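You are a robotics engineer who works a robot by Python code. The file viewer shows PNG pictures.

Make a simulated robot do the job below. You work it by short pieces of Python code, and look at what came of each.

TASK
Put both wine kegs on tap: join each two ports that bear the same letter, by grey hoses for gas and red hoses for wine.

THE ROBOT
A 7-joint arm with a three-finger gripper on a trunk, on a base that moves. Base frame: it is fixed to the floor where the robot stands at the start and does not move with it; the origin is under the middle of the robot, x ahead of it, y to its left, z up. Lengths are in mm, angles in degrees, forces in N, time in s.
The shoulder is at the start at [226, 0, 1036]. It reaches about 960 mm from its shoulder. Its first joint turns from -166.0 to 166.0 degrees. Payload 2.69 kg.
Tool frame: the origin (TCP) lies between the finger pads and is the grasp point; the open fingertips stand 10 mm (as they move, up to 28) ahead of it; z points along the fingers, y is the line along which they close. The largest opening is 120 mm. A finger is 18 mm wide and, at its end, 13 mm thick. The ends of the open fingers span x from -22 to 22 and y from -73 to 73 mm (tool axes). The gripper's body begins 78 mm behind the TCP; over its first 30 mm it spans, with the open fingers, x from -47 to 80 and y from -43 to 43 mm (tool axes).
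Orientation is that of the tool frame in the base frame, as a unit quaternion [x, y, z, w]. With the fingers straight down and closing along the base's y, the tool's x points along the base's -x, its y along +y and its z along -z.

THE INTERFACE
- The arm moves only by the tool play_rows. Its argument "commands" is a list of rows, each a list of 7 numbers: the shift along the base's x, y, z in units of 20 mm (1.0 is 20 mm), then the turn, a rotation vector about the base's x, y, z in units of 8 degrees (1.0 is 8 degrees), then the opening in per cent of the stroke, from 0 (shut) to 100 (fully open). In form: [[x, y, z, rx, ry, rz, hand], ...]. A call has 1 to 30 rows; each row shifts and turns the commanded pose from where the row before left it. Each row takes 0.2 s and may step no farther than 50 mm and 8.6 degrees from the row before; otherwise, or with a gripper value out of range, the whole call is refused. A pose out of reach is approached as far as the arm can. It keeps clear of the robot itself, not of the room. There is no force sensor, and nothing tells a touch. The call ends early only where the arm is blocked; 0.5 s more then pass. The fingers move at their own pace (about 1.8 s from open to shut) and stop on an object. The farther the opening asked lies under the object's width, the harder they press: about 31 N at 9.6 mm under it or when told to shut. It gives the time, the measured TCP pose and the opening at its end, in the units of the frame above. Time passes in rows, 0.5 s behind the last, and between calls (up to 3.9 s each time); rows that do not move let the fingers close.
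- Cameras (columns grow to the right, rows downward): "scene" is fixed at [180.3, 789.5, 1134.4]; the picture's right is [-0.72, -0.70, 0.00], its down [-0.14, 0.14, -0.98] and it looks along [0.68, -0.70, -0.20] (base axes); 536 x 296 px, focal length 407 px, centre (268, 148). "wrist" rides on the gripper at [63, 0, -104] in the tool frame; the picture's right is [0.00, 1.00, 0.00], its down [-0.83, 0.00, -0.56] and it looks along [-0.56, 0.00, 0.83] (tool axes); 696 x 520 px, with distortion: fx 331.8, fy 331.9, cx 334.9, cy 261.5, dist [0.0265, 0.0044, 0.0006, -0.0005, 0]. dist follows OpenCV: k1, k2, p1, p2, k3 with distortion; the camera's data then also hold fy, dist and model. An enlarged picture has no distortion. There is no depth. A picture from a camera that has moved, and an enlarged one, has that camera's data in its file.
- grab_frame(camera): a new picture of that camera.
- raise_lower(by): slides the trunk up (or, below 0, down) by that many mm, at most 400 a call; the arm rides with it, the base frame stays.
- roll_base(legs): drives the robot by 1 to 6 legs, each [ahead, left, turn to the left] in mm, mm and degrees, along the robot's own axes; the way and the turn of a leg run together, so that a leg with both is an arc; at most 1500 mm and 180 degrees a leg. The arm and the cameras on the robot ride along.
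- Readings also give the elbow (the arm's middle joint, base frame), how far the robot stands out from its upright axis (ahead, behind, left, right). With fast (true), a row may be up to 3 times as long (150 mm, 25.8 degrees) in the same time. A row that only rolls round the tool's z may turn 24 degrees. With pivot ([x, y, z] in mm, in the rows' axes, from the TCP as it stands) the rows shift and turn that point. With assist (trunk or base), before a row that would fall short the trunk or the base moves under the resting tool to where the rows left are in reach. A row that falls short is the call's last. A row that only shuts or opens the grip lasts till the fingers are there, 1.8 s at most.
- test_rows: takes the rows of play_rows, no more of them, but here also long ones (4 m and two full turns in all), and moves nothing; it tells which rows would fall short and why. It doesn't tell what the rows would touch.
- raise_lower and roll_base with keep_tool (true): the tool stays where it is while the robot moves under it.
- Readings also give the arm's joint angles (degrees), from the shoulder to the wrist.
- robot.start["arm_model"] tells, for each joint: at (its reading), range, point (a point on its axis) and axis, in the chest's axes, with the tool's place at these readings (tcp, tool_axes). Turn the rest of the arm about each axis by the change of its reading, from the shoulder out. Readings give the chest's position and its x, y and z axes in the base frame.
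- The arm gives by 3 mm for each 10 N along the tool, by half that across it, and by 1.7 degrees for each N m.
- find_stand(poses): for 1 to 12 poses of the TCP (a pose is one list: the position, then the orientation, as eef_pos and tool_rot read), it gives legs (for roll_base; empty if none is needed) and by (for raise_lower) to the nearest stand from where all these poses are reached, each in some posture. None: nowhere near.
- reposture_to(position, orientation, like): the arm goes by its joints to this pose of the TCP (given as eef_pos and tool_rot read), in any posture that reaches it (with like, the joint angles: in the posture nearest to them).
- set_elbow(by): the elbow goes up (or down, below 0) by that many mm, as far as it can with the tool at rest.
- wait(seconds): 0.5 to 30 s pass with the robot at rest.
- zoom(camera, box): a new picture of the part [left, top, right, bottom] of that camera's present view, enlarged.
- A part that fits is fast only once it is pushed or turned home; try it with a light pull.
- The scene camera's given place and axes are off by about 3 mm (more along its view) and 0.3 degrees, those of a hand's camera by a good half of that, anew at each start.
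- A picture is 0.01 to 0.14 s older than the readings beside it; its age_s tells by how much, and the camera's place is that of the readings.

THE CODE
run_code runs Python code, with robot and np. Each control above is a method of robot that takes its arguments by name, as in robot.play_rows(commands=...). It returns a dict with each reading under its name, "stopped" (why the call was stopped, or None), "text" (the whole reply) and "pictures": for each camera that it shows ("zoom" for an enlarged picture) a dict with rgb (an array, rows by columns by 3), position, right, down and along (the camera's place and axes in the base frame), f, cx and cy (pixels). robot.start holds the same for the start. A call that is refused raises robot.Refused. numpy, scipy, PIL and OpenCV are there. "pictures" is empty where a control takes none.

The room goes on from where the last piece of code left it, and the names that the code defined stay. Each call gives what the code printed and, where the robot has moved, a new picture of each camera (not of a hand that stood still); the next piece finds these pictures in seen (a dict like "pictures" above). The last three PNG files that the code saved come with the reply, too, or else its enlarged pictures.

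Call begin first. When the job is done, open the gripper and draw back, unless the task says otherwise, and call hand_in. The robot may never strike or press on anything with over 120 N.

Request:
begin()

```text
The code runs in /workdir/runs/start0.
time_s: 0.0
eef_pos: [480.2, -187.1, 1061.1]
tool_rot: [-0.001, 1.0, -0.001, 0.0]
finger_gap: 120.0
joint angles: [100.2, 103.8, -52.1, 122.2, -55.9, 112.2, -146.4]
elbow: [192.7, -344.9, 1143.5]
trunk travel left (down, up): [-613.0, 0.0]
robot x, y, heading: [-1.7, 3.3, 0.1]
stands out: [530.0, 306.0, 306.0, 419.0]
chest position: [126.7, 0.0, 1036.3]
chest axes: [[1.0, 0.0, 0.0], [0.0, 1.0, 0.0], [0.0, 0.0, 1.0]]
at 0 s; pictures: scene, wrist
```

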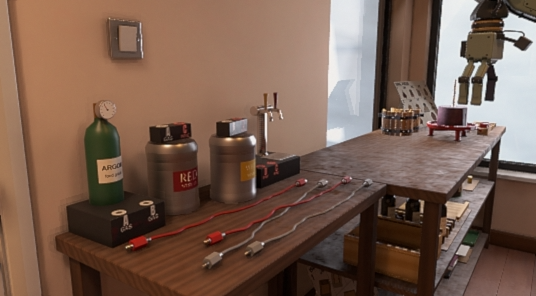

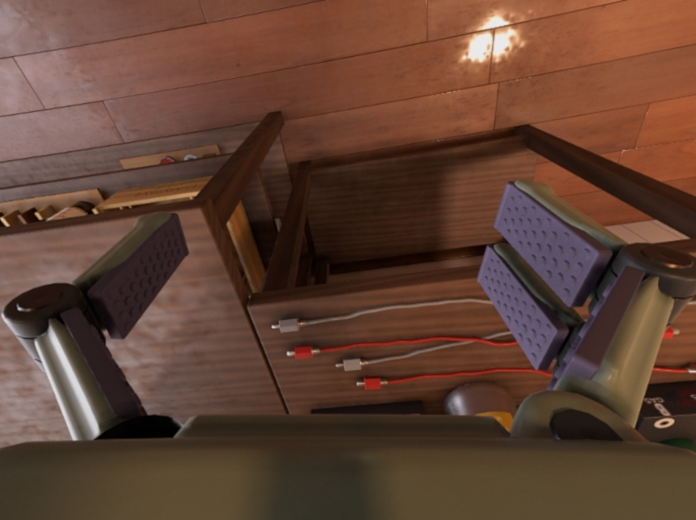

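```python
print(robot.start.keys())
for k,v in robot.start.items():
    if k not in('pictures',): print(k, v)
for k,v in robot.start['pictures'].items():
    print(k, {a:b for a,b in v.items() if a!='rgb'})
from PIL import Image
def save(p,name):
    Image.fromarray(np.asarray(p['rgb']).astype(np.uint8)).save(name)
r=robot.zoom(camera='scene',box=[50,80,220,260]); save(r['pictures']['zoom'],'a.png'); print({a:b for a,b in r['pictures']['zoom'].items() if a!='rgb'}, r['pictures']['zoom']['rgb'].shape)
r=robot.zoom(camera='scene',box=[190,80,390,220]); save(r['pictures']['zoom'],'b.png')
r=robot.zoom(camera='scene',box=[110,160,390,290]); save(r['pictures']['zoom'],'c.png')
```

```text
dict_keys(['stopped', 'text', 'time_s', 'eef_pos', 'tool_rot', 'finger_gap', 'joint angles', 'elbow', 'trunk travel left (down, up)', 'robot x, y, heading', 'stands out', 'chest position', 'chest axes', 'pictures', 'arm_model'])
stopped None
text time_s: 0.0
eef_pos: [480.2, -187.1, 1061.1]
tool_rot: [-0.001, 1.0, -0.001, 0.0]
finger_gap: 120.0
joint angles: [100.2, 103.8, -52.1, 122.2, -55.9, 112.2, -146.4]
elbow: [192.7, -344.9, 1143.5]
trunk travel left (down, up): [-613.0, 0.0]
robot x, y, heading: [-1.7, 3.3, 0.1]
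stands out: [530.0, 306.0, 306.0, 419.0]
chest position: [126.7, 0.0, 1036.3]
chest axes: [[1.0, 0.0, 0.0], [0.0, 1.0, 0.0], [0.0, 0.0, 1.0]]
time_s 0.0
eef_pos [480.2, -187.1, 1061.1]
tool_rot [-0.001, 1.0, -0.001, 0.0]
finger_gap 120.0
joint angles [100.2, 103.8, -52.1, 122.2, -55.9, 112.2, -146.4]
elbow [192.7, -344.9, 1143.5]
trunk travel left (down, up) [-613.0, 0.0]
robot x, y, heading [-1.7, 3.3, 0.1]
stands out [530.0, 306.0, 306.0, 419.0]
chest position [126.7, 0.0, 1036.3]
chest axes [[1.0, 0.0, 0.0], [0.0, 1.0, 0.0], [0.0, 0.0, 1.0]]
arm_model {'at': [100.24, 103.81, -52.1, 122.16, -55.86, 112.21, -146.43], 'range': [[-164.0, 164.0], [-66.0, 124.0], [-147.0, 147.0], [2.0, 147.0], [-164.0, 164.0], [-115.0, 115.0], [-172.0, 172.0]], 'point': [[100.0, 0.0, 100.0], [100.0, 0.0, 0.0], [81.4, -103.2, 25.8], [66.1, -343.9, 107.0], [164.9, -313.4, 168.9], [353.7, -188.0, 261.4], [353.7, -188.0, 191.4]], 'axis': [[0.0, 0.0, -1.0], [-0.9841, 0.1778, 0.0], [-0.1727, -0.9556, 0.2387], [-0.571, 0.2946, 0.7662], [0.7713, 0.512, 0.378], [-0.553, 0.8332, 0.0], [0.0, 0.0, -1.0]], 'slides': [False, False, False, False, False, False, False], 'tcp': [353.7, -188.0, 26.0], 'tool_axes': [[-1.0, 0.0, 0.0], [0.0, 1.0, 0.0], [0.0, 0.0, -1.0]]}
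scene {'position': array([ 180.3,  789.5, 1134.4]), 'right': array([-0.7158, -0.6983,  0.    ]), 'down': array([-0.1377,  0.1412, -0.9804]), 'along': array([ 0.6846, -0.7017, -0.1973]), 'f': 406.6, 'cx': 268.0, 'cy': 148.0, 'age_s': 0.061}
wrist {'position': array([ 416.3, -186.9, 1166. ]), 'right': array([-0.0063,  1.    ,  0.001 ]), 'down': array([0.8315, 0.0047, 0.5555]), 'along': array([ 0.5555,  0.0043, -0.8315]), 'f': 331.8, 'cx': 334.9, 'cy': 261.5, 'fy': 331.9, 'dist': array([ 0.0265,  0.0044,  0.0006, -0.0005,  0.    ]), 'model': 'radial', 'age_s': 0.038}
{'position': array([ 180.3,  789.5, 1134.4]), 'right': array([-0.7158, -0.6983,  0.    ]), 'down': array([-0.1377,  0.1412, -0.9804]), 'along': array([ 0.6846, -0.7017, -0.1973]), 'f': 668.7, 'cx': 440.7, 'cy': 111.8, 'age_s': 0.061} (296, 536, 3)
at 0 s; pictures: a.png, b.png, c.png
```

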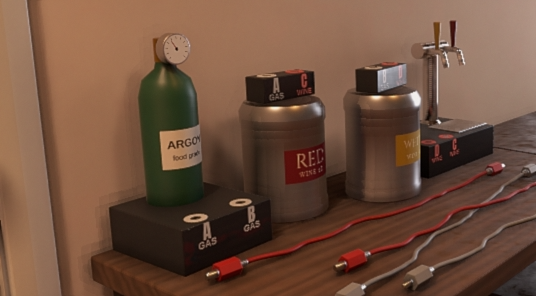

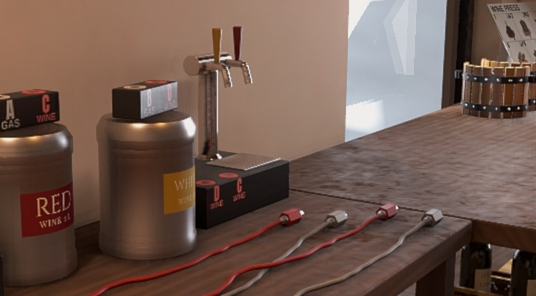

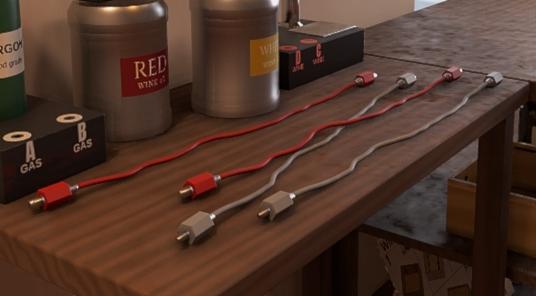

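```python
import cv2
from scipy.spatial.transform import Rotation as Rot
np.set_printoptions(precision=1,suppress=True)
def ray(p,u,v):
    if p.get('dist') is not None:
        K=np.array([[p['f'],0,p['cx']],[0,p.get('fy',p['f']),p['cy']],[0,0,1]])
        x,y=cv2.undistortPoints(np.array([[[u,v]]],float),K,np.array(p['dist'],float))[0,0]
    else:
        x=(u-p['cx'])/p['f']; y=(v-p['cy'])/p['f']
    d=np.array(p['along'])+x*np.array(p['right'])+y*np.array(p['down'])
    return np.array(p['position'],float), d/np.linalg.norm(d)
def proj(p,X):
    d=np.array(X,float)-np.array(p['position'])
    z=d@np.array(p['along']); x=d@np.array(p['right'])/z; y=d@np.array(p['down'])/z
    if p.get('dist') is not None:
        k1,k2,p1,p2,k3=p['dist']; r2=x*x+y*y; s=1+k1*r2+k2*r2*r2+k3*r2**3
        x,y=x*s+2*p1*x*y+p2*(r2+2*x*x), y*s+p1*(r2+2*y*y)+2*p2*x*y
    return np.array([p['cx']+p['f']*x,p['cy']+p.get('fy',p['f'])*y])
def tri(*obs):
    A=np.zeros((3,3));b=np.zeros(3);R=[]
    for p,u,v in obs:
        o,d=ray(p,u,v);M=np.eye(3)-np.outer(d,d);A+=M;b+=M@o;R.append((o,M))
    X=np.linalg.solve(A,b)
    return X,[round(float(np.linalg.norm(M@(X-o))),1) for o,M in R]
def onz(p,u,v,z):
    o,d=ray(p,u,v);return o+d*(z-o[2])/d[2]
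S0=robot.start['pictures']['scene'];W0=robot.start['pictures']['wrist']
for a,b in [((288,325),(367,182)),((302,352),(346,179)),((350,365),(323,183)),((371,383),(302,182)),((250,300),(386,186))]:
    print(tri((W0,*a),(S0,*b)))
```

```text
(array([ 785.6, -256.5,  793.7]), [1.7, 1.7])
(array([ 847. , -237.7,  794.2]), [2.2, 2.2])
(array([ 876.2, -158. ,  793.9]), [0.2, 0.2])
(array([ 924.3, -119.1,  794.6]), [0.9, 0.9])
(array([ 752.6, -314.4,  775.1]), [2.8, 2.8])
at 0 s; pictures: none, as the robot has not moved
```

```python
for n,(u,v) in dict(red1=(140,242),red2=(215,237),g1=(212,260),g2=(255,248)).items(): print(n,onz(S0,u,v,794))
for n,(u,v) in dict(corner=(56,236),gasbase=(110,248),gasbase2=(165,226),gasbase3=(68,231),keg1=(178,215),keg2=(237,205),tap=(258,187),tap2=(300,172),corner2=(386,184)).items(): print(n,onz(S0,u,v,782))
```

```text
red1 [885.3 428.8 794. ]
red2 [798.3 310.4 794. ]
g1 [723.1 376.8 794. ]
g2 [703.3 289.  794. ]
corner [1065.   525.3  782. ]
gasbase [926.9 471.5 782. ]
gasbase2 [948.  334.4 782. ]
gasbase3 [1074.6  497.4  782. ]
keg1 [985.9 275.1 782. ]
keg2 [938.2 127.7 782. ]
tap [1013.7  -22.1  782. ]
tap2 [1036.7 -244.   782. ]
corner2 [ 756.7 -316.7  782. ]
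at 0 s; pictures: none, as the robot has not moved
```

```python
state={'last':robot.start,'grip':100.0}
def upd(r):
    state['last']=r; return r
def cur():
    r=state['last']; return np.array(r['eef_pos'],float), Rot.from_quat(r['tool_rot'])
RD=Rot.from_quat([0,1,0,0])
def Rz(a): return Rot.from_euler('z',a,degrees=True)
def Ry(a): return Rot.from_euler('y',a,degrees=True)
def Rx(a): return Rot.from_euler('x',a,degrees=True)
def mkrows(p0,R0,p1,R1,g,step=40,astep=7.5):
    dp=np.array(p1,float)-p0; rv=(R1*R0.inv()).as_rotvec(degrees=True)
    n=int(max(1,np.ceil(np.linalg.norm(dp)/step),np.ceil(np.linalg.norm(rv)/astep)))
    return [list(dp/n/20)+list(rv/n/8)+[g] for _ in range(n)]
def brief(r):
    print('pos',r['eef_pos'],'rot',r['tool_rot'],'gap',r['finger_gap'],'q',r['joint angles'],'elbow',r['elbow'],'stopped',r['stopped'])
def move(p=None,R=None,g=None,step=40,astep=7.5,quiet=False,test=False,**kw):
    p0,R0=cur()
    if p is None:p=p0
    if R is None:R=R0
    if g is None:g=state['grip']
    rows=mkrows(p0,R0,p,R,g,step,astep)
    if test:
        r=robot.test_rows(commands=rows[:30]);print(r['text']);return r
    state['grip']=g
    for i in range(0,len(rows),30):
        r=upd(robot.play_rows(commands=rows[i:i+30],**kw))
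        if r['stopped']: break
    if not quiet or r['stopped']: brief(r)
    return r
move([680,100,1250],RD,test=True)
r=move([680,100,1250],RD)
print(r['text'], r['pictures'].keys())
```

```text
would fall short: row 8, 9, 10 (row 8: joint 2, 6 at its end (1 is at the shoulder); short by 42.0 mm and 0.0 degrees; no clear posture reaches the last pose from here; it does with the tool turned by [15.0, 0.0, 0.0] degrees about the base axes; with assist the robot looks for a place from which the rows are in reach)
pos [615.2, 7.3, 1192.1] rot [0.0, 1.0, 0.001, -0.002] gap 120.0 q [57.8, 124.2, -57.8, 91.5, -50.4, 115.2, -126.8] elbow [404.1, -230.1, 1254.3] stopped None
time_s: 1.9
eef_pos: [615.2, 7.3, 1192.1]
tool_rot: [0.0, 1.0, 0.001, -0.002]
finger_gap: 120.0
joint angles: [57.8, 124.2, -57.8, 91.5, -50.4, 115.2, -126.8]
elbow: [404.1, -230.1, 1254.3]
out of reach, approached as far as the arm can: row 7 (row 7: joint 2, 6 at its end (1 is at the shoulder); short by 6.0 mm and 0.0 degrees)
joints allow a turn about the tool's z of: [290.0, -40.0]
trunk travel left (down, up): [-613.0, 0.0]
robot x, y, heading: [-1.7, 3.3, 0.1]
stands out: [667.0, 306.0, 306.0, 306.0]
chest position: [126.6, -0.2, 1036.6]
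chest axes: [[1.0, -0.0001, 0.0001], [0.0001, 1.0, 0.0003], [-0.0001, -0.0003, 1.0]] dict_keys([])
at 2 s; pictures: scene, wrist
```

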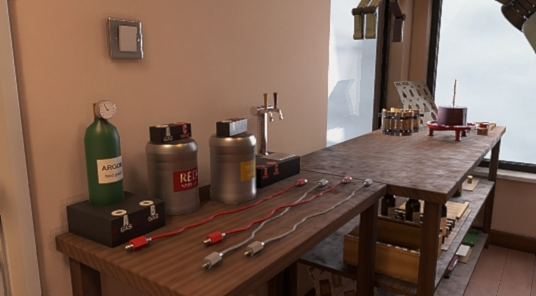

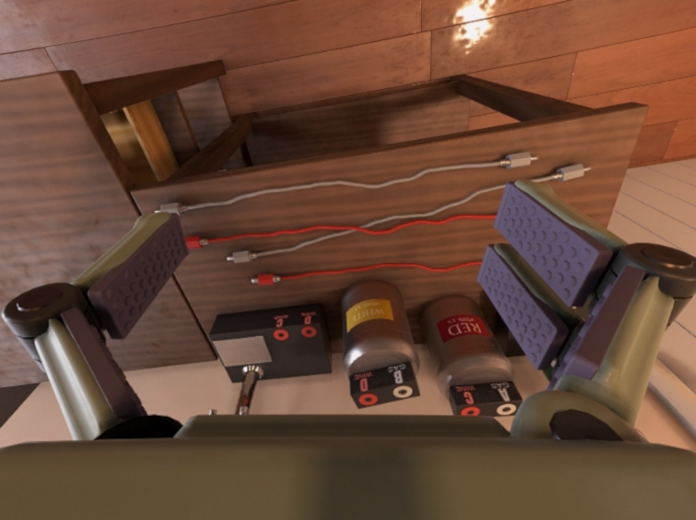

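```python
W1=seen['wrist']
def zoom(cam,box,name=None):
    r=robot.zoom(camera=cam,box=[int(round(b)) for b in box]); p=r['pictures']['zoom']
    if name: save(p,name)
    return p
Z1a=zoom('wrist',[480,120,610,217],'a.png')
Z1b=zoom('wrist',[200,270,420,435],'b.png')
Z1c=zoom('wrist',[150,190,300,302],'c.png')
for n,(u,v) in dict(c1=(645,103),c2=(132,192),back=(218,358),back2=(520,355)).items(): print(n,onz(W1,u,v,782))
```

```text
c1 [631.4 440.8 782. ]
c2 [ 760.9 -315.9  782. ]
back [1159.8 -254.3  782. ]
back2 [1149.2  432.3  782. ]
at 2 s; pictures: a.png, b.png, c.png
```

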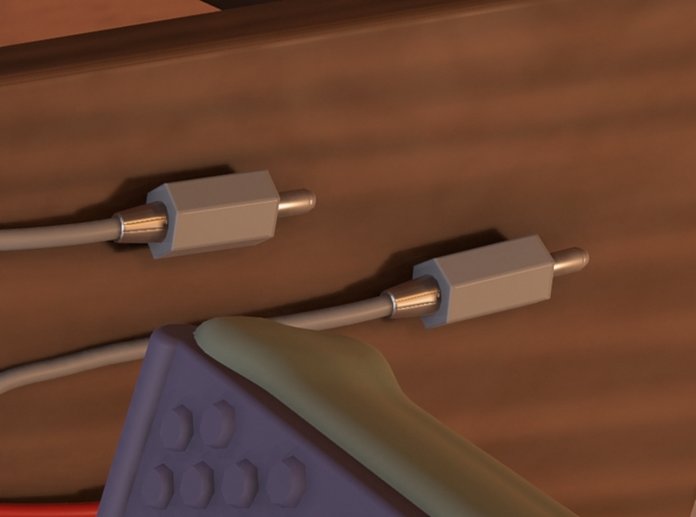

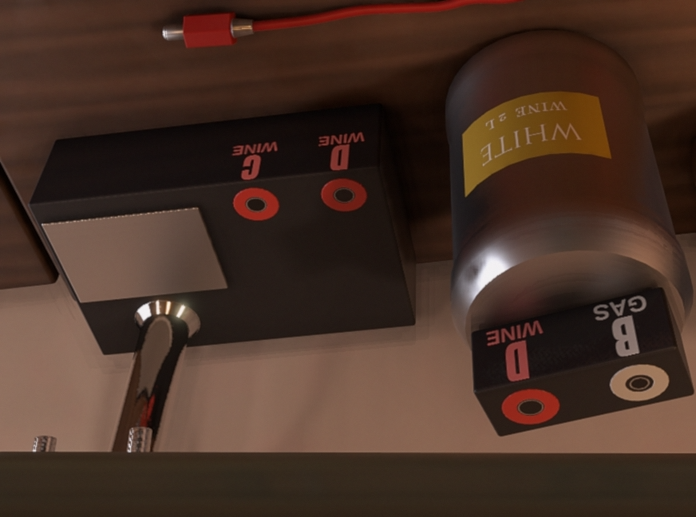

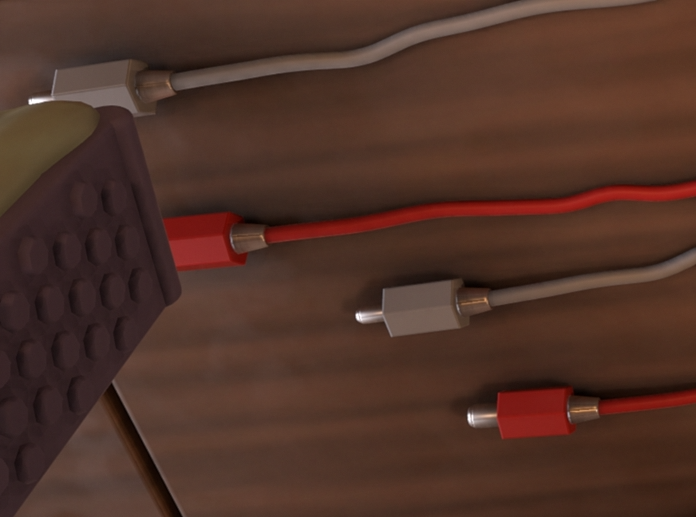

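```python
from scipy.optimize import least_squares
AM=robot.start['arm_model']
Q0=np.array(AM['at']);RNG=np.array(AM['range']);PT=np.array(AM['point']);AX=np.array(AM['axis']);AX=AX/np.linalg.norm(AX,axis=1)[:,None]
def fk(q,full=False):
    R=np.eye(3);t=np.zeros(3);pts=[]
    for i in range(7):
        pts.append(R@PT[i]+t)
        Ri=Rot.from_rotvec(AX[i]*np.radians(q[i]-Q0[i])).as_matrix()
        t=t+R@(PT[i]-Ri@PT[i]);R=R@Ri
    p=R@np.array(AM['tcp'])+t;Rt=R@np.array(AM['tool_axes']).T
    return (p,Rt,np.array(pts)) if full else (p,Rt)
r=state['last'];p,Rt,pts=fk(r['joint angles'],True);print(p+r['chest position'],r['eef_pos'],pts+r['chest position'])
print(fk(np.zeros(7),True))
r=upd(robot.roll_base(legs=[[110,130,9.7]]));print(r['text'])
```

```text
[ 616.2    9.4 1192.7] [615.2, 7.3, 1192.1] [[ 226.6   -0.2 1136.6]
 [ 226.6   -0.2 1036.6]
 [ 274.2  -75.7 1097.3]
 [ 404.8 -227.3 1254.5]
 [ 483.7 -168.2 1323.9]
 [ 617.     8.7 1428.1]
 [ 616.8    8.9 1358.1]]
(array([  99.9,   -0.1, -955.5]), array([[-1.,  0., -0.],
       [ 0.,  1., -0.],
       [ 0., -0., -1.]]), array([[ 100. ,    0. ,  100. ],
       [ 100. ,    0. ,    0. ],
       [ 100. ,    0. , -108. ],
       [ 135.2,   -0. , -360. ],
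       [  99.9,   -0. , -475.3],
       [  99.9,   -0.1, -720.1],
       [  99.9,   -0.1, -790.1]]))
time_s: 3.9
eef_pos: [701.1, 252.2, 1192.1]
tool_rot: [-0.085, 0.996, 0.003, 0.001]
finger_gap: 120.0
joint angles: [58.1, 124.0, -57.6, 91.8, -50.7, 114.8, -126.8]
elbow: [530.0, -20.6, 1252.2]
trunk travel left (down, up): [-614.0, 0.0]
robot x, y, heading: [91.4, 133.1, 9.9]
stands out: [666.0, 306.0, 306.0, 306.0]
chest position: [218.5, 158.4, 1036.2]
chest axes: [[0.9851, 0.1718, -0.0001], [-0.1718, 0.9851, -0.0002], [0.0001, 0.0002, 1.0]]
at 4 s; pictures: scene, wrist
```

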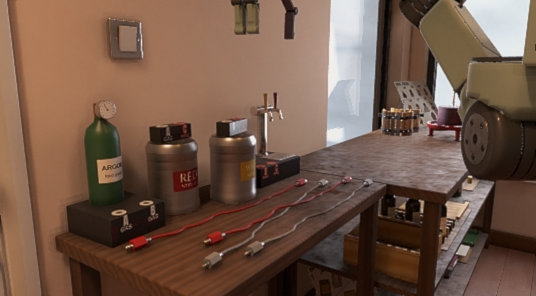

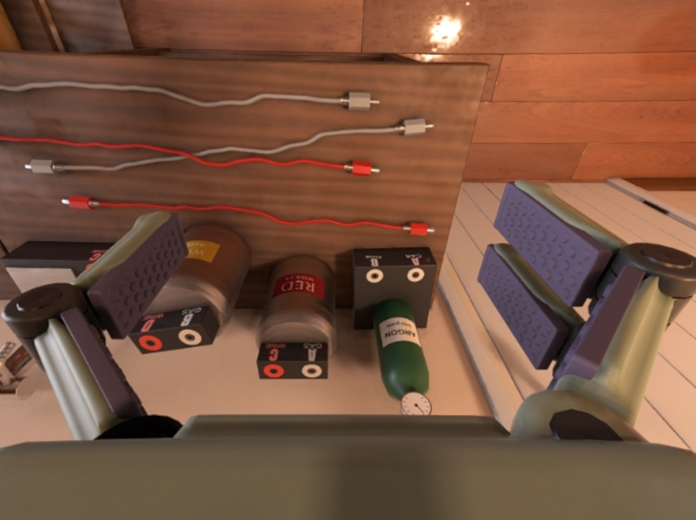

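```python
W2=seen['wrist']
Z2a=zoom('wrist',[340,215,460,305],'a.png')
Z2b=zoom('wrist',[230,310,350,400],'b.png')
Z2c=zoom('wrist',[110,280,230,370],'c.png')
```

```text
at 4 s; pictures: a.png, b.png, c.png
```

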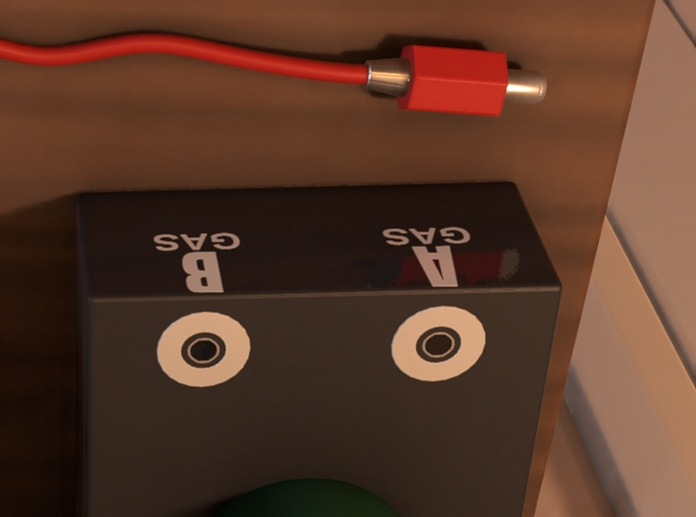

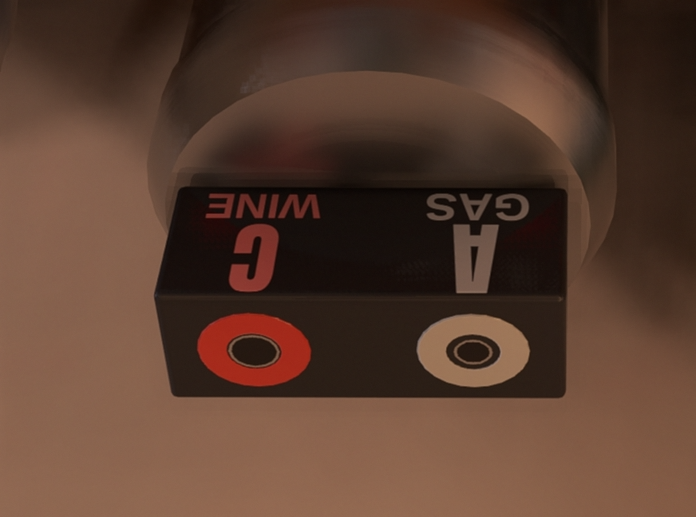

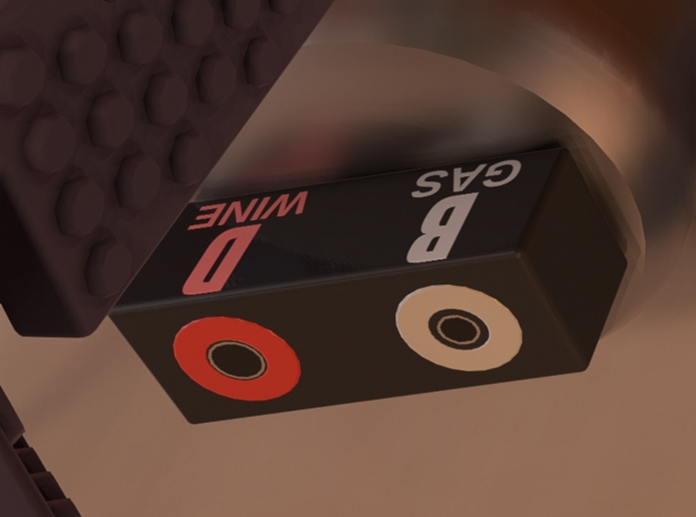

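```python
print('kD',tri((Z1b,530.5,407),(Z2c,237,359.5)))
print('kB',tri((Z1b,639.5,383),(Z2c,459,328.5)))
print('kC',tri((W1,470,411),(Z2b,254.5,350)))
print('kA',tri((W1,506,409),(Z2b,473.5,350.5)))
print('gA',tri((S0,118.5,212.5),(Z2a,438,343.5)))
print('gB',tri((S0,146.5,203),(Z2a,203.5,349.5)))
print('tC',tri((Z1b,255.5,204),(S0,272,163.5)))
print('tD',tri((Z1b,343.5,195),(S0,262,166)))
print('g1 tip',tri((Z1a,316,201),(W2,379,101.5)))
print('g2 tip',tri((Z1a,589,259),(W2,433,125.5)))
print('g1 ferrule end',tri((Z1a,118,227),(W2,340,100)))
for uv in [(367,76),(411,77),(506,85),(547,87),(460,49),(456,113)]: print(uv,onz(Z2a,*uv,793))
```

```text
kD (array([1009.2,   61.8,  990.7]), [0.6, 0.6])
kB (array([990.4, 112.3, 990.7]), [0.5, 0.5])
kC (array([1042.3,  224.1,  988.5]), [1.3, 1.3])
kA (array([1033.3,  277.4,  989.4]), [0.6, 0.6])
gA (array([947.6, 437.5, 840.3]), [2.2, 2.2])
gB (array([960.3, 368.2, 841. ]), [1.2, 1.2])
tC (array([1024.4,  -92.3,  840.5]), [0.9, 0.9])
tD (array([1013.4,  -38. ,  844.1]), [0.8, 0.8])
g1 tip (array([701.2, 314.6, 794.3]), [0.3, 0.3])
g2 tip (array([717.7, 398.1, 795. ]), [0.7, 0.7])
g1 ferrule end (array([708.9, 261.6, 792.9]), [0.2, 0.2])
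(367, 76) [885.7 404.5 793. ]
(411, 77) [883.8 417.6 793. ]
(506, 85) [881.5 446.5 793. ]
(547, 87) [880.1 458.8 793. ]
(460, 49) [872.3 429.1 793. ]
(456, 113) [893.3 434.7 793. ]
at 4 s; pictures: none, as the robot has not moved
```

```python
TA=9.8
U=np.array([np.cos(np.radians(TA)),np.sin(np.radians(TA)),0]);V=np.array([-U[1],U[0],0]);Zh=np.array([0,0,1.])
def uv(u,v,z): return u*U+v*V+z*Zh
def touv(p): return np.array([p@U,p@V,p[2]])
def Rxz(x,z):
    z=np.array(z,float);z/=np.linalg.norm(z);x=np.array(x,float);x=x-z*(x@z);x/=np.linalg.norm(x)
    return Rot.from_matrix(np.array([x,np.cross(z,x),z]).T)
def hdir(a): return np.cos(np.radians(a))*U+np.sin(np.radians(a))*V
def chest():
    r=state['last'];return np.array(r['chest position']),np.array(r['chest axes']).T
def ik(p,R,q0=None,dz=0,w=0.02):
    c,A=chest();c=c+[0,0,dz]
    pl=A.T@(np.array(p)-c);Rl=A.T@R.as_matrix()
    if q0 is None:q0=np.array(state['last']['joint angles'])
    q0=np.clip(q0,RNG[:,0]+1,RNG[:,1]-1)
    def f(q):
        a,B=fk(q);return np.r_[a-pl,Rot.from_matrix(B@Rl.T).as_rotvec(degrees=True)*4,w*(q-q0)]
    s=least_squares(f,q0,bounds=(RNG[:,0],RNG[:,1]))
    pts=fk(s.x,True)[2]@A.T+c
    return s.x,np.linalg.norm(f(s.x)[:6]),pts
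for n,p,R in [('pick r1-',uv(890,-265,812),Rxz(V,-Zh)),('tD',uv(975,-210,866),Rxz(Zh,U)),('tC',uv(975,-265,866),Rxz(Zh,U)),('pick r1+',uv(940,265,812),Rxz(-V,-Zh)),('kD',uv(988,-111,1014),Rxz(Zh,U)),('kA',uv(1048,97,1014),Rxz(Zh,U)),('gA',uv(990,270,866),Rxz(Zh,U)),('pick g1-',uv(730,-380,812),Rxz(V,-Zh)),('pick g2+',uv(776,245,812),Rxz(-V,-Zh))]:
    q,e,pts=ik(p,R,np.array([40,90,-60,70,-50,60,30.]))
    print(n,q,round(e,1),'elbow',touv(pts[3]),'wrist',touv(pts[5]))
print(touv(chest()[0]))
move(uv(860,-240,1000),Rxz(V,-Zh),test=True)
```

```text
pick r1- [ 62.9  94.6 -96.7  55.9 -82.4  87.1 -97.3] 0.0 elbow [ 537.6 -184.4 1061.1] wrist [ 889.9 -265.  1047.4]
tD [  88.    49.1  -76.    93.9 -113.    13.8  -17.6] 0.0 elbow [ 386.6 -157.3  807. ] wrist [ 739.6 -210.   866. ]
tC [ 84.9  48.4 -67.4  85.1 -87.7  19.1 -45.5] 0.0 elbow [ 399.9 -155.3  807.5] wrist [ 739.6 -265.   866.1]
pick r1+ [  22.   103.4 -106.3   74.6  -72.4   78.3  139. ] 0.0 elbow [ 682.    19.2 1109.9] wrist [ 940.   265.  1047.4]
kD [  71.8   47.3  -55.3  110.  -145.2   39.7   12.3] 0.0 elbow [ 457.2 -135.9  806.7] wrist [ 752.6 -111.  1014. ]
kA [ -36.    43.6   54.   109.  -164.    53.4  -43.7] 23.4 elbow [571.8 251.  789.7] wrist [813.8  75.3 993.3]
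gA [ -81.3   54.6   92.5  110.  -164.    27.9  -69.4] 0.0 elbow [420.5 403.  826.2] wrist [754.6 270.  866. ]
pick g1- [  86.7   95.8  -96.6   69.4  -82.2   85.9 -107.8] 0.0 elbow [ 398.4 -236.8 1068.7] wrist [ 730.  -379.9 1047.4]
pick g2+ [  36.   119.8 -109.8  113.9  -67.7   62.   157. ] 0.0 elbow [ 619.6  -40.8 1204.7] wrist [ 776.   245.  1047.4]
[ 242.3  118.9 1036.2]
every row is in reach
at 4 s; pictures: scene, wrist
```

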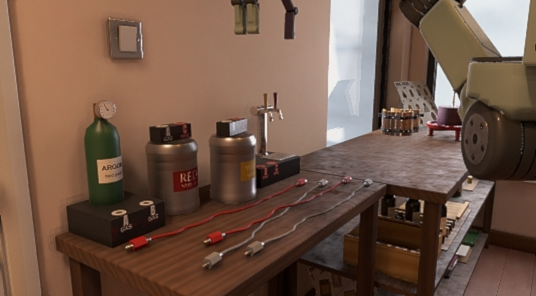

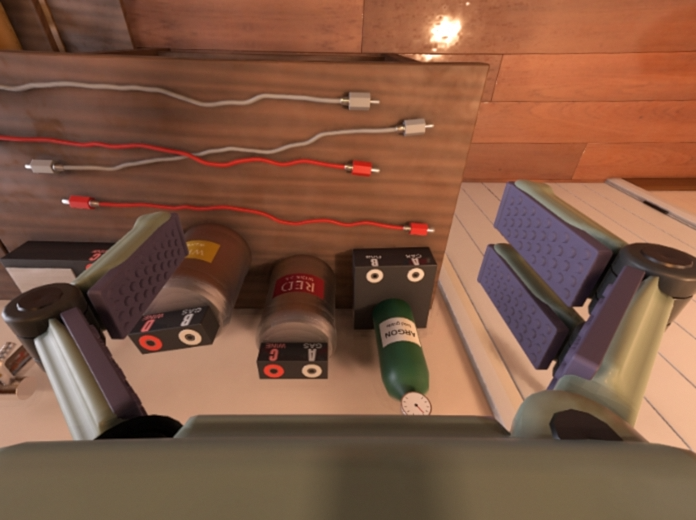

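```python
r=upd(robot.roll_base(legs=[[0,-150,0]]));print(r['robot x, y, heading'],touv(chest()[0]))
r=move(uv(860,-240,960),Rxz(V,-Zh),g=40)
r=upd(robot.wait(seconds=1.0));print(r['text'])
```

```text
[119.4, -11.0, 10.0] [ 243.6  -32.  1036.6]
pos [887.0, -86.9, 959.2] rot [0.644, 0.765, -0.002, -0.003] gap 47.6 q [66.2, 109.5, -87.7, 84.8, -70.4, 94.2, -70.2] elbow [562.8, -232.7, 1161.6] stopped None
time_s: 9.8
eef_pos: [887.3, -87.2, 961.1]
tool_rot: [0.643, 0.766, -0.002, -0.001]
finger_gap: 47.6
joint angles: [66.3, 109.6, -87.6, 85.1, -70.5, 94.1, -70.3]
elbow: [559.0, -234.6, 1159.8]
trunk travel left (down, up): [-614.0, 0.0]
robot x, y, heading: [119.5, -11.3, 10.0]
stands out: [789.0, 306.0, 306.0, 367.0]
chest position: [246.6, 10.2, 1037.0]
chest axes: [[0.9851, 0.1717, 0.0], [-0.1717, 0.9851, 0.0], [0.0, 0.0, 1.0]]
at 10 s; pictures: scene, wrist
```

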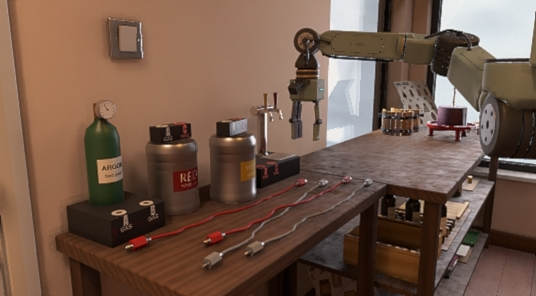

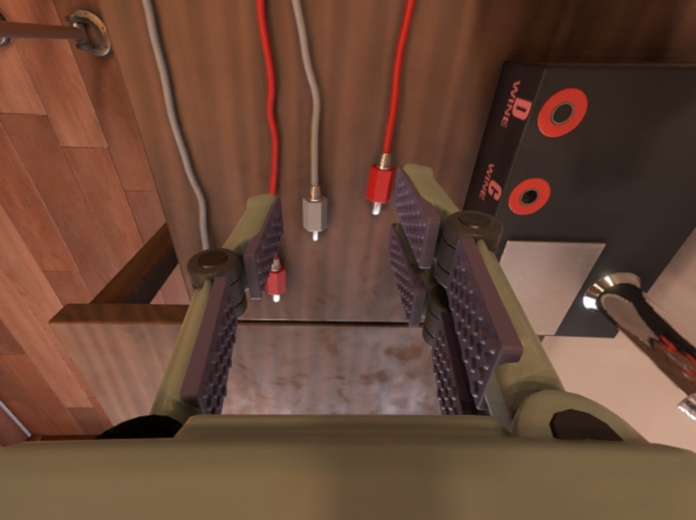

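```python
W3=seen['wrist'];S3=seen['scene']
Z3a=zoom('wrist',[320,140,440,230],'a.png')
Z3b=zoom('wrist',[450,70,650,220],'b.png')
Z3c=zoom('scene',[255,60,355,150],'c.png')
P3,R3=cur()
```

```text
at 10 s; pictures: a.png, b.png, c.png
```

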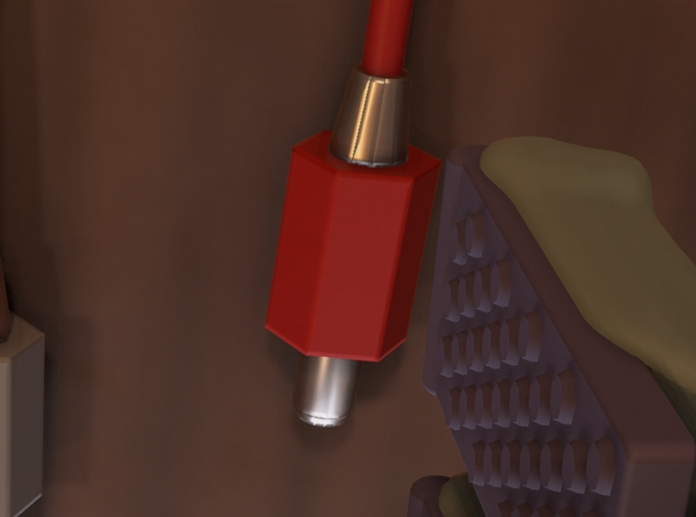

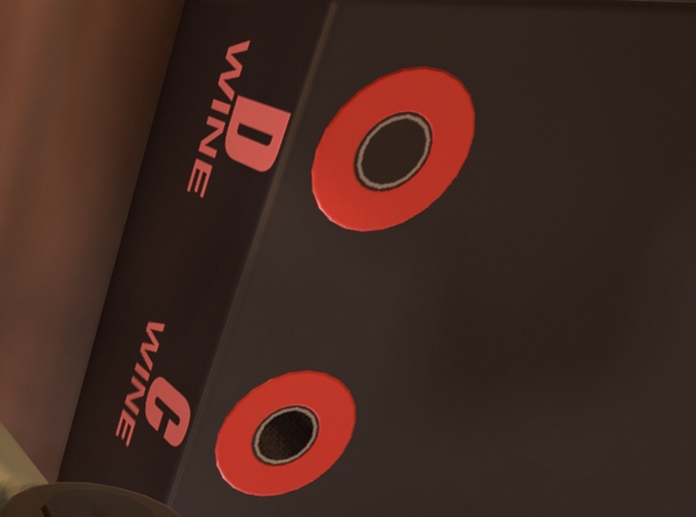

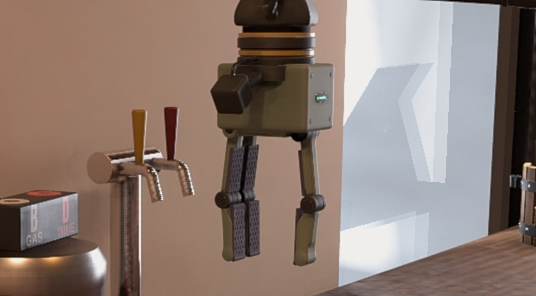

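```python
def totool(X,P=None,R=None):
    if P is None:P,R=cur()
    return R.inv().apply(np.array(X)-P)
def rayt(p,u,v,P=None,R=None):
    if P is None:P,R=cur()
    o,d=ray(p,u,v);return R.inv().apply(o-P),R.inv().apply(d)
def hit(o,d,ax,val): return o+d*(val-o[ax])/d[ax]
print('cam in tool',totool(Z3a['position']))
print('tip22',hit(*rayt(Z3a,460,145),0,22),'tip4',hit(*rayt(Z3a,426,390),0,4))
print('single',hit(*rayt(W3,279,196),0,9))
print('scene tips',tri((Z3c,240,261),(Z3a,460,145)), totool(tri((Z3c,240,261),(Z3a,460,145))[0]))
X,e=tri((Z3a,376,176.5),(Z1c,567,420));print('top rear',touv(X),e)
X,e=tri((Z3a,342,357),(Z1c,499,428));print('top front',touv(X),e)
for q in [(341,174),(411,179),(306,354),(378,360)]:print(touv(onz(Z3a,*q,803)))
for q in [(293,150),(441,161),(265,327),(406,341)]:print(touv(onz(Z3a,*q,793.5)))
X,e=tri((Z3b,393.5,151),(Z1b,343.5,195));print('tD',touv(X),e)
X,e=tri((Z3b,286,435),(Z1b,255.5,204));print('tC',touv(X),e)
```

```text
cam in tool [  62.5   -0.8 -103.4]
tip22 [22.  24.3 24.7] tip4 [ 4.  23.9 24.8]
single [  9.  -23.6  25. ]
scene tips (array([905.7, -63.8, 934.2]), [2.8, 2.8]) [19.9 22.3 26.8]
top rear [ 899.3 -262.6  795.7] [1.4, 1.4]
top front [ 896.1 -289.2  799.2] [1.0, 1.0]
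[ 893.4 -261.3  803. ]
[ 903.1 -261.9  803. ]
[ 890.4 -288.2  803. ]
[ 901. -289.  803.]
[ 887.5 -261.1  793.5]
[ 908.8 -262.5  793.5]
[ 885.1 -288.   793.5]
[ 906.5 -290.1  793.5]
tD [1001.2 -212.9  835.7] [0.8, 0.8]
tC [ 998.  -267.3  837.9] [1.0, 1.0]
at 10 s; pictures: none, as the robot has not moved
```

```python
r=move(uv(897,-270,875),Rxz(hdir(86),-Zh),g=35)
r=upd(robot.wait(seconds=0.5));brief(r)
W4=robot.grab_frame(camera='wrist')['pictures']['wrist']
def zoomat(X,half,name=None,ref=None,cam='wrist'):
    if ref is None: ref=robot.grab_frame(camera=cam)['pictures'][cam]
    c=proj(ref,X);H,Wd=ref['rgb'].shape[:2];hh=half*H/Wd
    c=np.clip(c,[half,hh],[Wd-half,H-hh])
    return zoom(cam,[c[0]-half,c[1]-hh,c[0]+half,c[1]+hh],name)
Z4a=zoomat(uv(897,-275,793),70,'a.png',W4)
Z4b=zoomat(uv(998,-265,840),100,'b.png',W4)
```

```text
pos [929.7, -113.4, 874.1] rot [0.671, 0.742, 0.0, 0.002] gap 41.7 q [62.2, 102.4, -94.7, 77.5, -77.1, 88.0, -71.3] elbow [586.8, -231.0, 1112.3] stopped None
pos [929.5, -113.5, 874.2] rot [0.671, 0.742, 0.001, 0.003] gap 41.7 q [62.3, 102.5, -94.7, 77.7, -77.2, 87.9, -71.2] elbow [584.8, -231.1, 1113.0] stopped None
at 11 s; pictures: scene, wrist, a.png, b.png
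```

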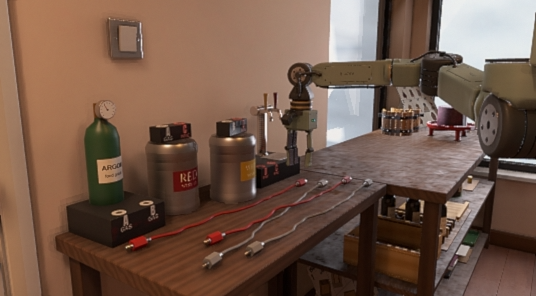

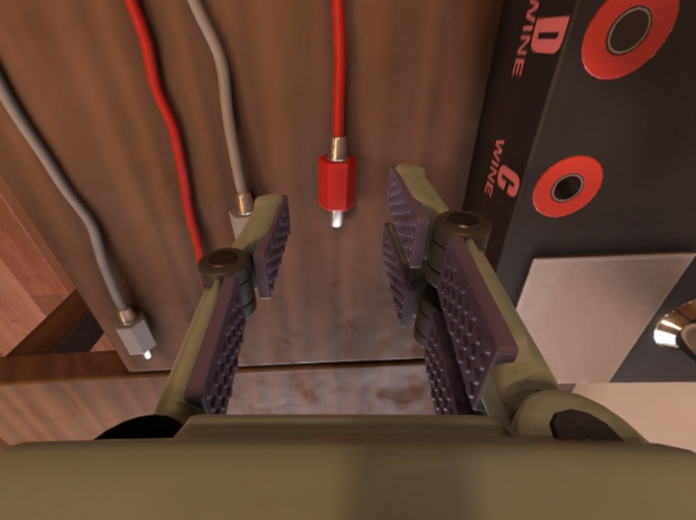

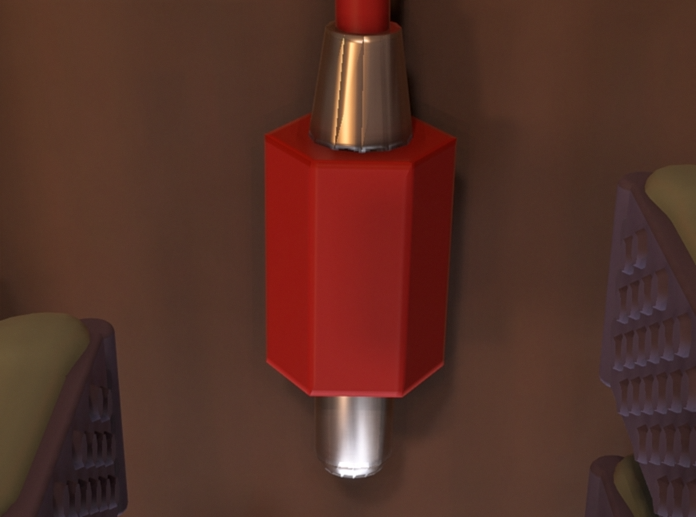

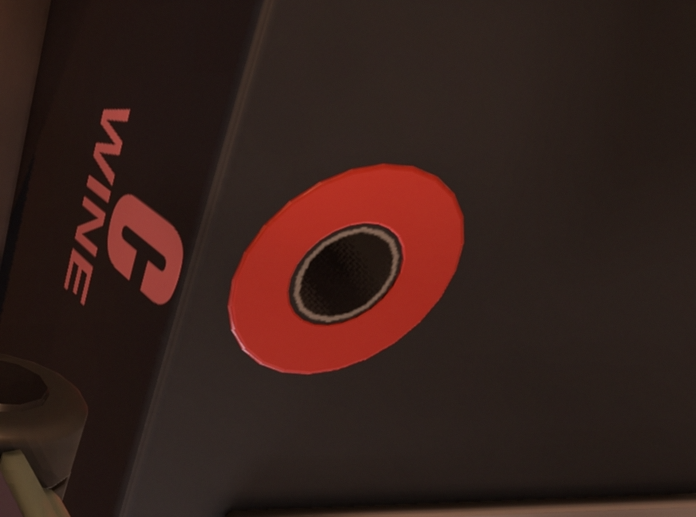

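```python
np.set_printoptions(precision=2,suppress=True)
for a,b in [((341,174),(316,166)),((411,179),(411,167)),((306,354),(312,395)),((378,360),(402,396)),((293,150),(265,136)),((441,161),(456,140)),((265,327),(267,361)),((406,341),(444,364))]:
    X,e=tri((Z3a,*a),(Z4a,*b));print(touv(X),e)
X,e=tri((Z3b,286,435),(Z4b,346,274));print('tC',touv(X),e)
X,e=tri((Z3b,393.5,151),(W4,629,30));print('tD',touv(X),e)
def rays(p,pts):
    pts=np.array(pts,float)
    if p.get('dist') is not None:
        K=np.array([[p['f'],0,p['cx']],[0,p.get('fy',p['f']),p['cy']],[0,0,1]])
        xy=cv2.undistortPoints(pts[:,None,:],K,np.array(p['dist'],float))[:,0]
    else: xy=(pts-[p['cx'],p['cy']])/p['f']
    return np.array(p['along'])+xy[:,:1]*np.array(p['right'])+xy[:,1:]*np.array(p['down'])
def rect(p,C,half=25,s=10):
    # top view of the horizontal plane through C; rows: -u up, columns: -v right
    n=int(2*half*s);g=(np.arange(n)-n/2+.5)/s
    A,B=np.meshgrid(g,g)
    X=np.array(C)+(-B[...,None])*U+(-A[...,None])*V
    d=X-np.array(p['position']);z=d@np.array(p['along']);x=d@np.array(p['right'])/z;y=d@np.array(p['down'])/z
    if p.get('dist') is not None:
        k1,k2,p1,p2,k3=p['dist']; r2=x*x+y*y; sc=1+k1*r2+k2*r2*r2
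        x,y=x*sc+2*p1*x*y+p2*(r2+2*x*x), y*sc+p1*(r2+2*y*y)+2*p2*x*y
    return cv2.remap(np.asarray(p['rgb']).astype(np.uint8),(p['cx']+p['f']*x).astype(np.float32),(p['cy']+p.get('fy',p['f'])*y).astype(np.float32),cv2.INTER_LINEAR)
def ring(p,C,col='red',R0=14,tol=4,verbose=True):
    s=10;half=25
    C=np.array(C,float)
    for it,tl in enumerate([tol,2.0,1.0]):
        im=rect(p,C,half,s).astype(np.float32)
        f=im[...,0]-im[...,1] if col=='red' else im.sum(2)/3
        f=cv2.GaussianBlur(f,(0,0),1.5)
        pts=[];st=[]
        for a in np.radians(np.arange(0,360,4)):
            rr=np.arange(R0-tl,R0+tl,0.05)
            xs=half*s-.5+rr*s*np.cos(a);ys=half*s-.5+rr*s*np.sin(a)
            v=cv2.remap(f,xs[None].astype(np.float32),ys[None].astype(np.float32),cv2.INTER_LINEAR)[0]
            g=v[:-6]-v[6:];k=np.argmax(g);pts.append([(rr[k]+.15)*np.cos(a),(rr[k]+.15)*np.sin(a)]);st.append(g[k])
        pts=np.array(pts);st=np.array(st);ok=st>0.45*np.percentile(st,80);pts=pts[ok]
        so=least_squares(lambda x:np.hypot(*(pts-x[:2]).T)-x[2],[0,0,R0],loss='cauchy',f_scale=0.15)
        C=C-so.x[0]*V-so.x[1]*U;R0=so.x[2]
    if verbose:print('ring',touv(C),'R',round(R0,2),'n',len(pts),'res',round(float(np.median(abs(so.fun))),3))
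    return C,R0
for z in (836,840,844):
    ring(Z3b,onz(Z3b,286,435,z));ring(Z4b,onz(Z4b,346,274,z));ring(Z3b,onz(Z3b,393.5,151,z))
```

```text
[ 894.06 -262.78  797.7 ] [0.3, 0.3]
[ 904.6  -264.61  794.37] [0.2, 0.2]
[ 891.36 -291.62  794.63] [0.2, 0.2]
[ 902.29 -292.39  794.89] [0.2, 0.2]
[ 888.1  -262.25  788.01] [0.6, 0.6]
[ 910.15 -264.54  786.13] [0.3, 0.3]
[ 885.68 -290.64  786.34] [0.4, 0.4]
[ 907.97 -293.42  784.65] [0.4, 0.4]
tC [ 994.08 -265.11  844.83] [0.4, 0.4]
tD [ 994.56 -211.9   846.07] [0.0, 0.0]
ring [ 999.05 -269.14  836.  ] R 13.99 n 90 res 0.043
ring [1000.08 -268.73  836.  ] R 14.12 n 90 res 0.049
ring [1000.47 -213.76  836.  ] R 13.97 n 90 res 0.048
ring [ 996.59 -267.48  840.  ] R 13.75 n 90 res 0.044
ring [ 997.26 -266.94  840.  ] R 13.72 n 90 res 0.049
ring [ 997.99 -213.07  840.  ] R 13.73 n 90 res 0.045
ring [ 994.14 -265.82  844.  ] R 13.5 n 90 res 0.046
ring [ 994.44 -265.14  844.  ] R 13.33 n 90 res 0.044
ring [ 995.51 -212.38  844.  ] R 13.49 n 90 res 0.042
at 11 s; pictures: none, as the robot has not moved
```

```python
PORT={'tC':uv(995,-266,843),'tD':uv(996,-212,843)}
views=[]
def lookports(names,extra=None):
    r=upd(robot.wait(seconds=0.5))
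    w=robot.grab_frame(camera='wrist')['pictures']['wrist'];out={'w':w,'pose':cur()}
    for n in names:
        c=proj(w,PORT[n]);d=np.linalg.norm(PORT[n]-w['position'])
        out[n]=zoomat(PORT[n],max(58,332*45/d),None,w)
    if extra is not None: out['x']=zoomat(extra,58,None,w)
    views.append(out);return out
PL=uv(897,-277,790)
move(uv(880,-260,930),Rxz(hdir(86),-Zh),g=100,quiet=True)
move(uv(850,-245,930),Rxz(-U,-Zh))
o1=lookports(['tC','tD'],PL)
move(uv(850,-330,950),Rxz(U,-Zh) if False else Rxz(V,-Zh),quiet=True)
move(uv(850,-330,950),Rxz(U,-Zh),quiet=True)
move(uv(870,-320,950),Rxz(hdir(-100),-Zh))
o2=lookports(['tC','tD'],PL)
def mont(ps,name,cols=2,sc=1.0):
    ims=[cv2.resize(np.asarray(p['rgb'] if isinstance(p,dict) else p).astype(np.uint8),None,fx=sc,fy=sc,interpolation=cv2.INTER_AREA) for p in ps]
    h=max(i.shape[0] for i in ims);w=max(i.shape[1] for i in ims);rows=(len(ims)+cols-1)//cols
    M=np.zeros((h*rows,w*cols,3),np.uint8)
    for k,i in enumerate(ims):M[(k//cols)*h:(k//cols)*h+i.shape[0],(k%cols)*w:(k%cols)*w+i.shape[1]]=i
    Image.fromarray(M).save(name)
mont([o1['tC'],o1['tD'],o2['tC'],o2['tD']],'a.png',2,0.5);save(o1['x'],'b.png');save(o2['x'],'c.png')
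```

```text
pos [878.8, -99.7, 932.2] rot [-0.083, 0.997, 0.002, 0.002] gap 119.6 q [68.8, 101.9, -83.1, 88.8, -78.1, 96.7, -158.1] elbow [556.2, -258.6, 1114.5] stopped None
pos [911.5, -165.2, 950.8] rot [-0.705, 0.709, 0.001, 0.001] gap 119.6 q [66.9, 110.5, -94.2, 73.9, -69.0, 91.7, 106.8] elbow [557.5, -238.6, 1163.4] stopped None
at 26 s; pictures: scene, wrist, a.png, b.png, c.png
```

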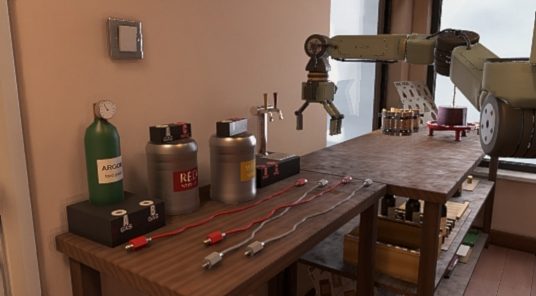

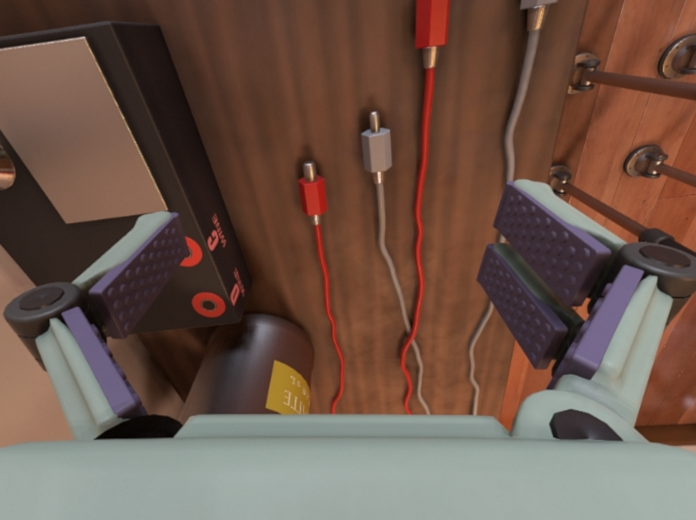

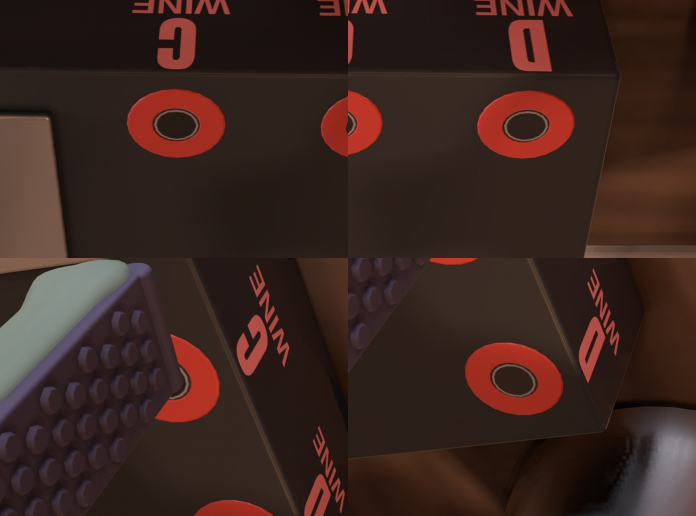

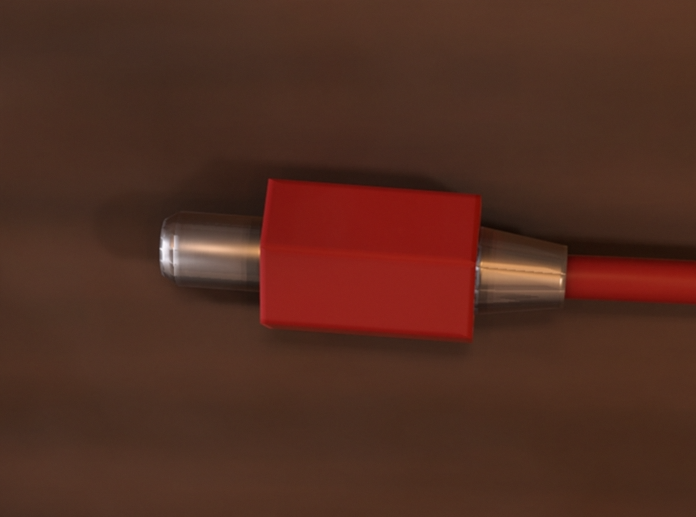

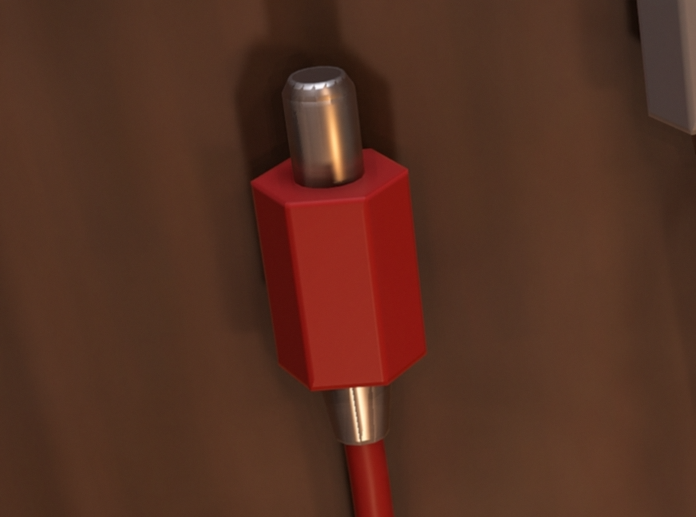

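```python
def ringpx(p,C,col='red',R0=13.5):
    C2,R=ring(p,C,col,R0,verbose=False);return proj(p,C2),R
obs=[]
pl={'r-':[(341,174),(316,166),(476,254),(386,386)],'r+':[(411,179),(411,167),(471,338),(313,389)],'f-':[(306,354),(312,395),(261,243),(366,198)],'f+':[(378,360),(402,396),(261,324),(288,204)],
'sr-':[(293,150),(265,136),(481,196),(427,352)],'sf-':[(265,327),(267,361),(269,180),(409,169)],'sr+':[(441,161),(456,140),None,(279,364)],'sf+':[(406,341),(444,364),None,(251,183)]}
for n,l in pl.items():
    for k,(p,q) in enumerate(zip([Z3a,Z4a,o1['x'],o2['x']],l)):
        if q: obs.append((n,k,p,np.array(q,float)))
for n,k,p,q in [('tC',0,Z3b,(286,435)),('tD',0,Z3b,(393.5,151)),('tC',1,Z4b,(346,274)),('tC',2,o1['tC'],(352,248)),('tD',2,o1['tD'],(356,252)),('tD',3,o2['tD'],(332,246))]:
    px,R=ringpx(p,onz(p,*q,843));print(n,k,px,R);obs.append((n,k,p,px))
CAMT=np.array([63,0,-104.])
def camR(p): return np.array([p['right'],p['down'],p['along']]).T
def bundle(obs,fitcam=True,cam0=np.zeros(6)):
    names=sorted({o[0] for o in obs});ks=sorted({o[1] for o in obs})
    X0=np.array([tri(*[(o[2],*o[3]) for o in obs if o[0]==n])[0] for n in names])
    def res(x,det=False):
        cam=x[:6] if fitcam else cam0;dv=x[6:6+6*len(ks)].reshape(-1,6);X=x[6+6*len(ks):].reshape(-1,3);out=[]
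        for n,k,p,q in obs:
            A=camR(p);e=cam+dv[ks.index(k)]
            A2=A@Rot.from_rotvec(e[3:],degrees=True).as_matrix()
            p2=dict(p,position=np.array(p['position'])+A@e[:3],right=A2[:,0],down=A2[:,1],along=A2[:,2])
            out.append((proj(p2,X[names.index(n)])-q)/1.5)
        return np.r_[np.ravel(out),x[:3]/1.8,x[3:6]/0.18,(dv/[.5,.5,.5,.12,.12,.12]).ravel()]
    s=least_squares(res,np.r_[np.zeros(6+6*len(ks)),X0.ravel()])
    cov=np.linalg.inv(s.jac.T@s.jac);sd=np.sqrt(np.diag(cov))
    print('cam',s.x[:6],'+-',sd[:6],'rms',np.sqrt(np.mean(s.fun**2)));print(s.x[6:6+6*len(ks)].reshape(-1,6))
    X=s.x[6+6*len(ks):].reshape(-1,3);SD=sd[6+6*len(ks):].reshape(-1,3)
    for n,x,d in zip(names,X,SD):print(n,touv(x),d)
    return dict(zip(names,X)),s.x[:6]
BX,CAM=bundle(obs)
```

```text
tC 0 [284.29 435.01] 13.563672467994508
tD 0 [391.64 151.78] 13.545456213310574
tC 1 [343.57 274.18] 13.425947596023898
tC 2 [351.91 248.09] 13.494709764055225
tD 2 [355.09 250.42] 13.48704546310161
tD 3 [331.96 243.14] 13.603432408777696
cam [-1.13 -0.59 -0.41  0.04  0.13  0.07] +- [0.7  1.26 1.57 0.13 0.15 0.17] rms 0.8211530423180782
[[ 0.09 -0.15 -0.32  0.09  0.05  0.04]
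 [ 0.04 -0.13  0.11 -0.02  0.02 -0.  ]
 [-0.54  0.23 -0.04 -0.04 -0.13 -0.02]
 [ 0.32  0.01  0.23 -0.01  0.12  0.02]]
f+ [ 901.79 -289.69  798.36] [0.48 0.42 2.6 ]
f- [ 890.96 -288.82  797.96] [0.44 0.42 2.6 ]
r+ [ 904.07 -262.12  798.43] [0.47 0.44 2.62]
r- [ 893.47 -261.24  797.94] [0.44 0.43 2.62]
sf+ [ 907.34 -290.26  788.93] [0.51 0.44 2.67]
sf- [ 885.53 -288.37  788.88] [0.43 0.42 2.66]
sr+ [ 909.65 -262.53  788.69] [0.5  0.46 2.69]
sr- [ 887.93 -260.67  789.04] [0.43 0.44 2.67]
tC [ 998.41 -267.19  837.56] [1.25 0.63 2.53]
tD [ 999.6  -212.12  837.79] [1.   0.85 2.42]
at 26 s; pictures: none, as the robot has not moved
```

```python
move(uv(870,-300,950),Rxz(U,-Zh),g=30,quiet=True)
Rp=Rxz(hdir(85.2),-Zh)
move(uv(898.3,-266.4,900),Rp,quiet=True)
move(uv(898.3,-266.4,840),Rp,quiet=True)
def settle(t=0.5):
    return upd(robot.wait(seconds=t))
def goto(p,R,tol=0.6,n=2,**kw):
    move(p,R,quiet=True,**kw)
    for i in range(n):
        settle();P,Rc=cur()
        if np.linalg.norm(P-p)<tol and (R*Rc.inv()).magnitude()<np.radians(.3):break
        move(p,R,quiet=True)
    P,Rc=cur();print('at',touv(P),'err',touv(P-p),'rot err',(Rc*R.inv()).as_rotvec(degrees=True),'gap',state['last']['finger_gap'],'q',state['last']['joint angles'],'elbow',touv(np.array(state['last']['elbow'])))
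goto(uv(898.3,-266.4,815),Rp,step=15)
Z5=zoom('wrist',[255,150,425,277],'a.png')
```

```text
at [ 896.66 -266.31  813.8 ] err [-1.64  0.09 -1.2 ] rot err [-0.01  0.16  0.11] gap 35.6 q [62.3, 93.2, -91.0, 78.6, -86.6, 89.7, -69.0] elbow [ 541.79 -332.06 1051.8 ]
at 35 s; pictures: scene, wrist, a.png
```

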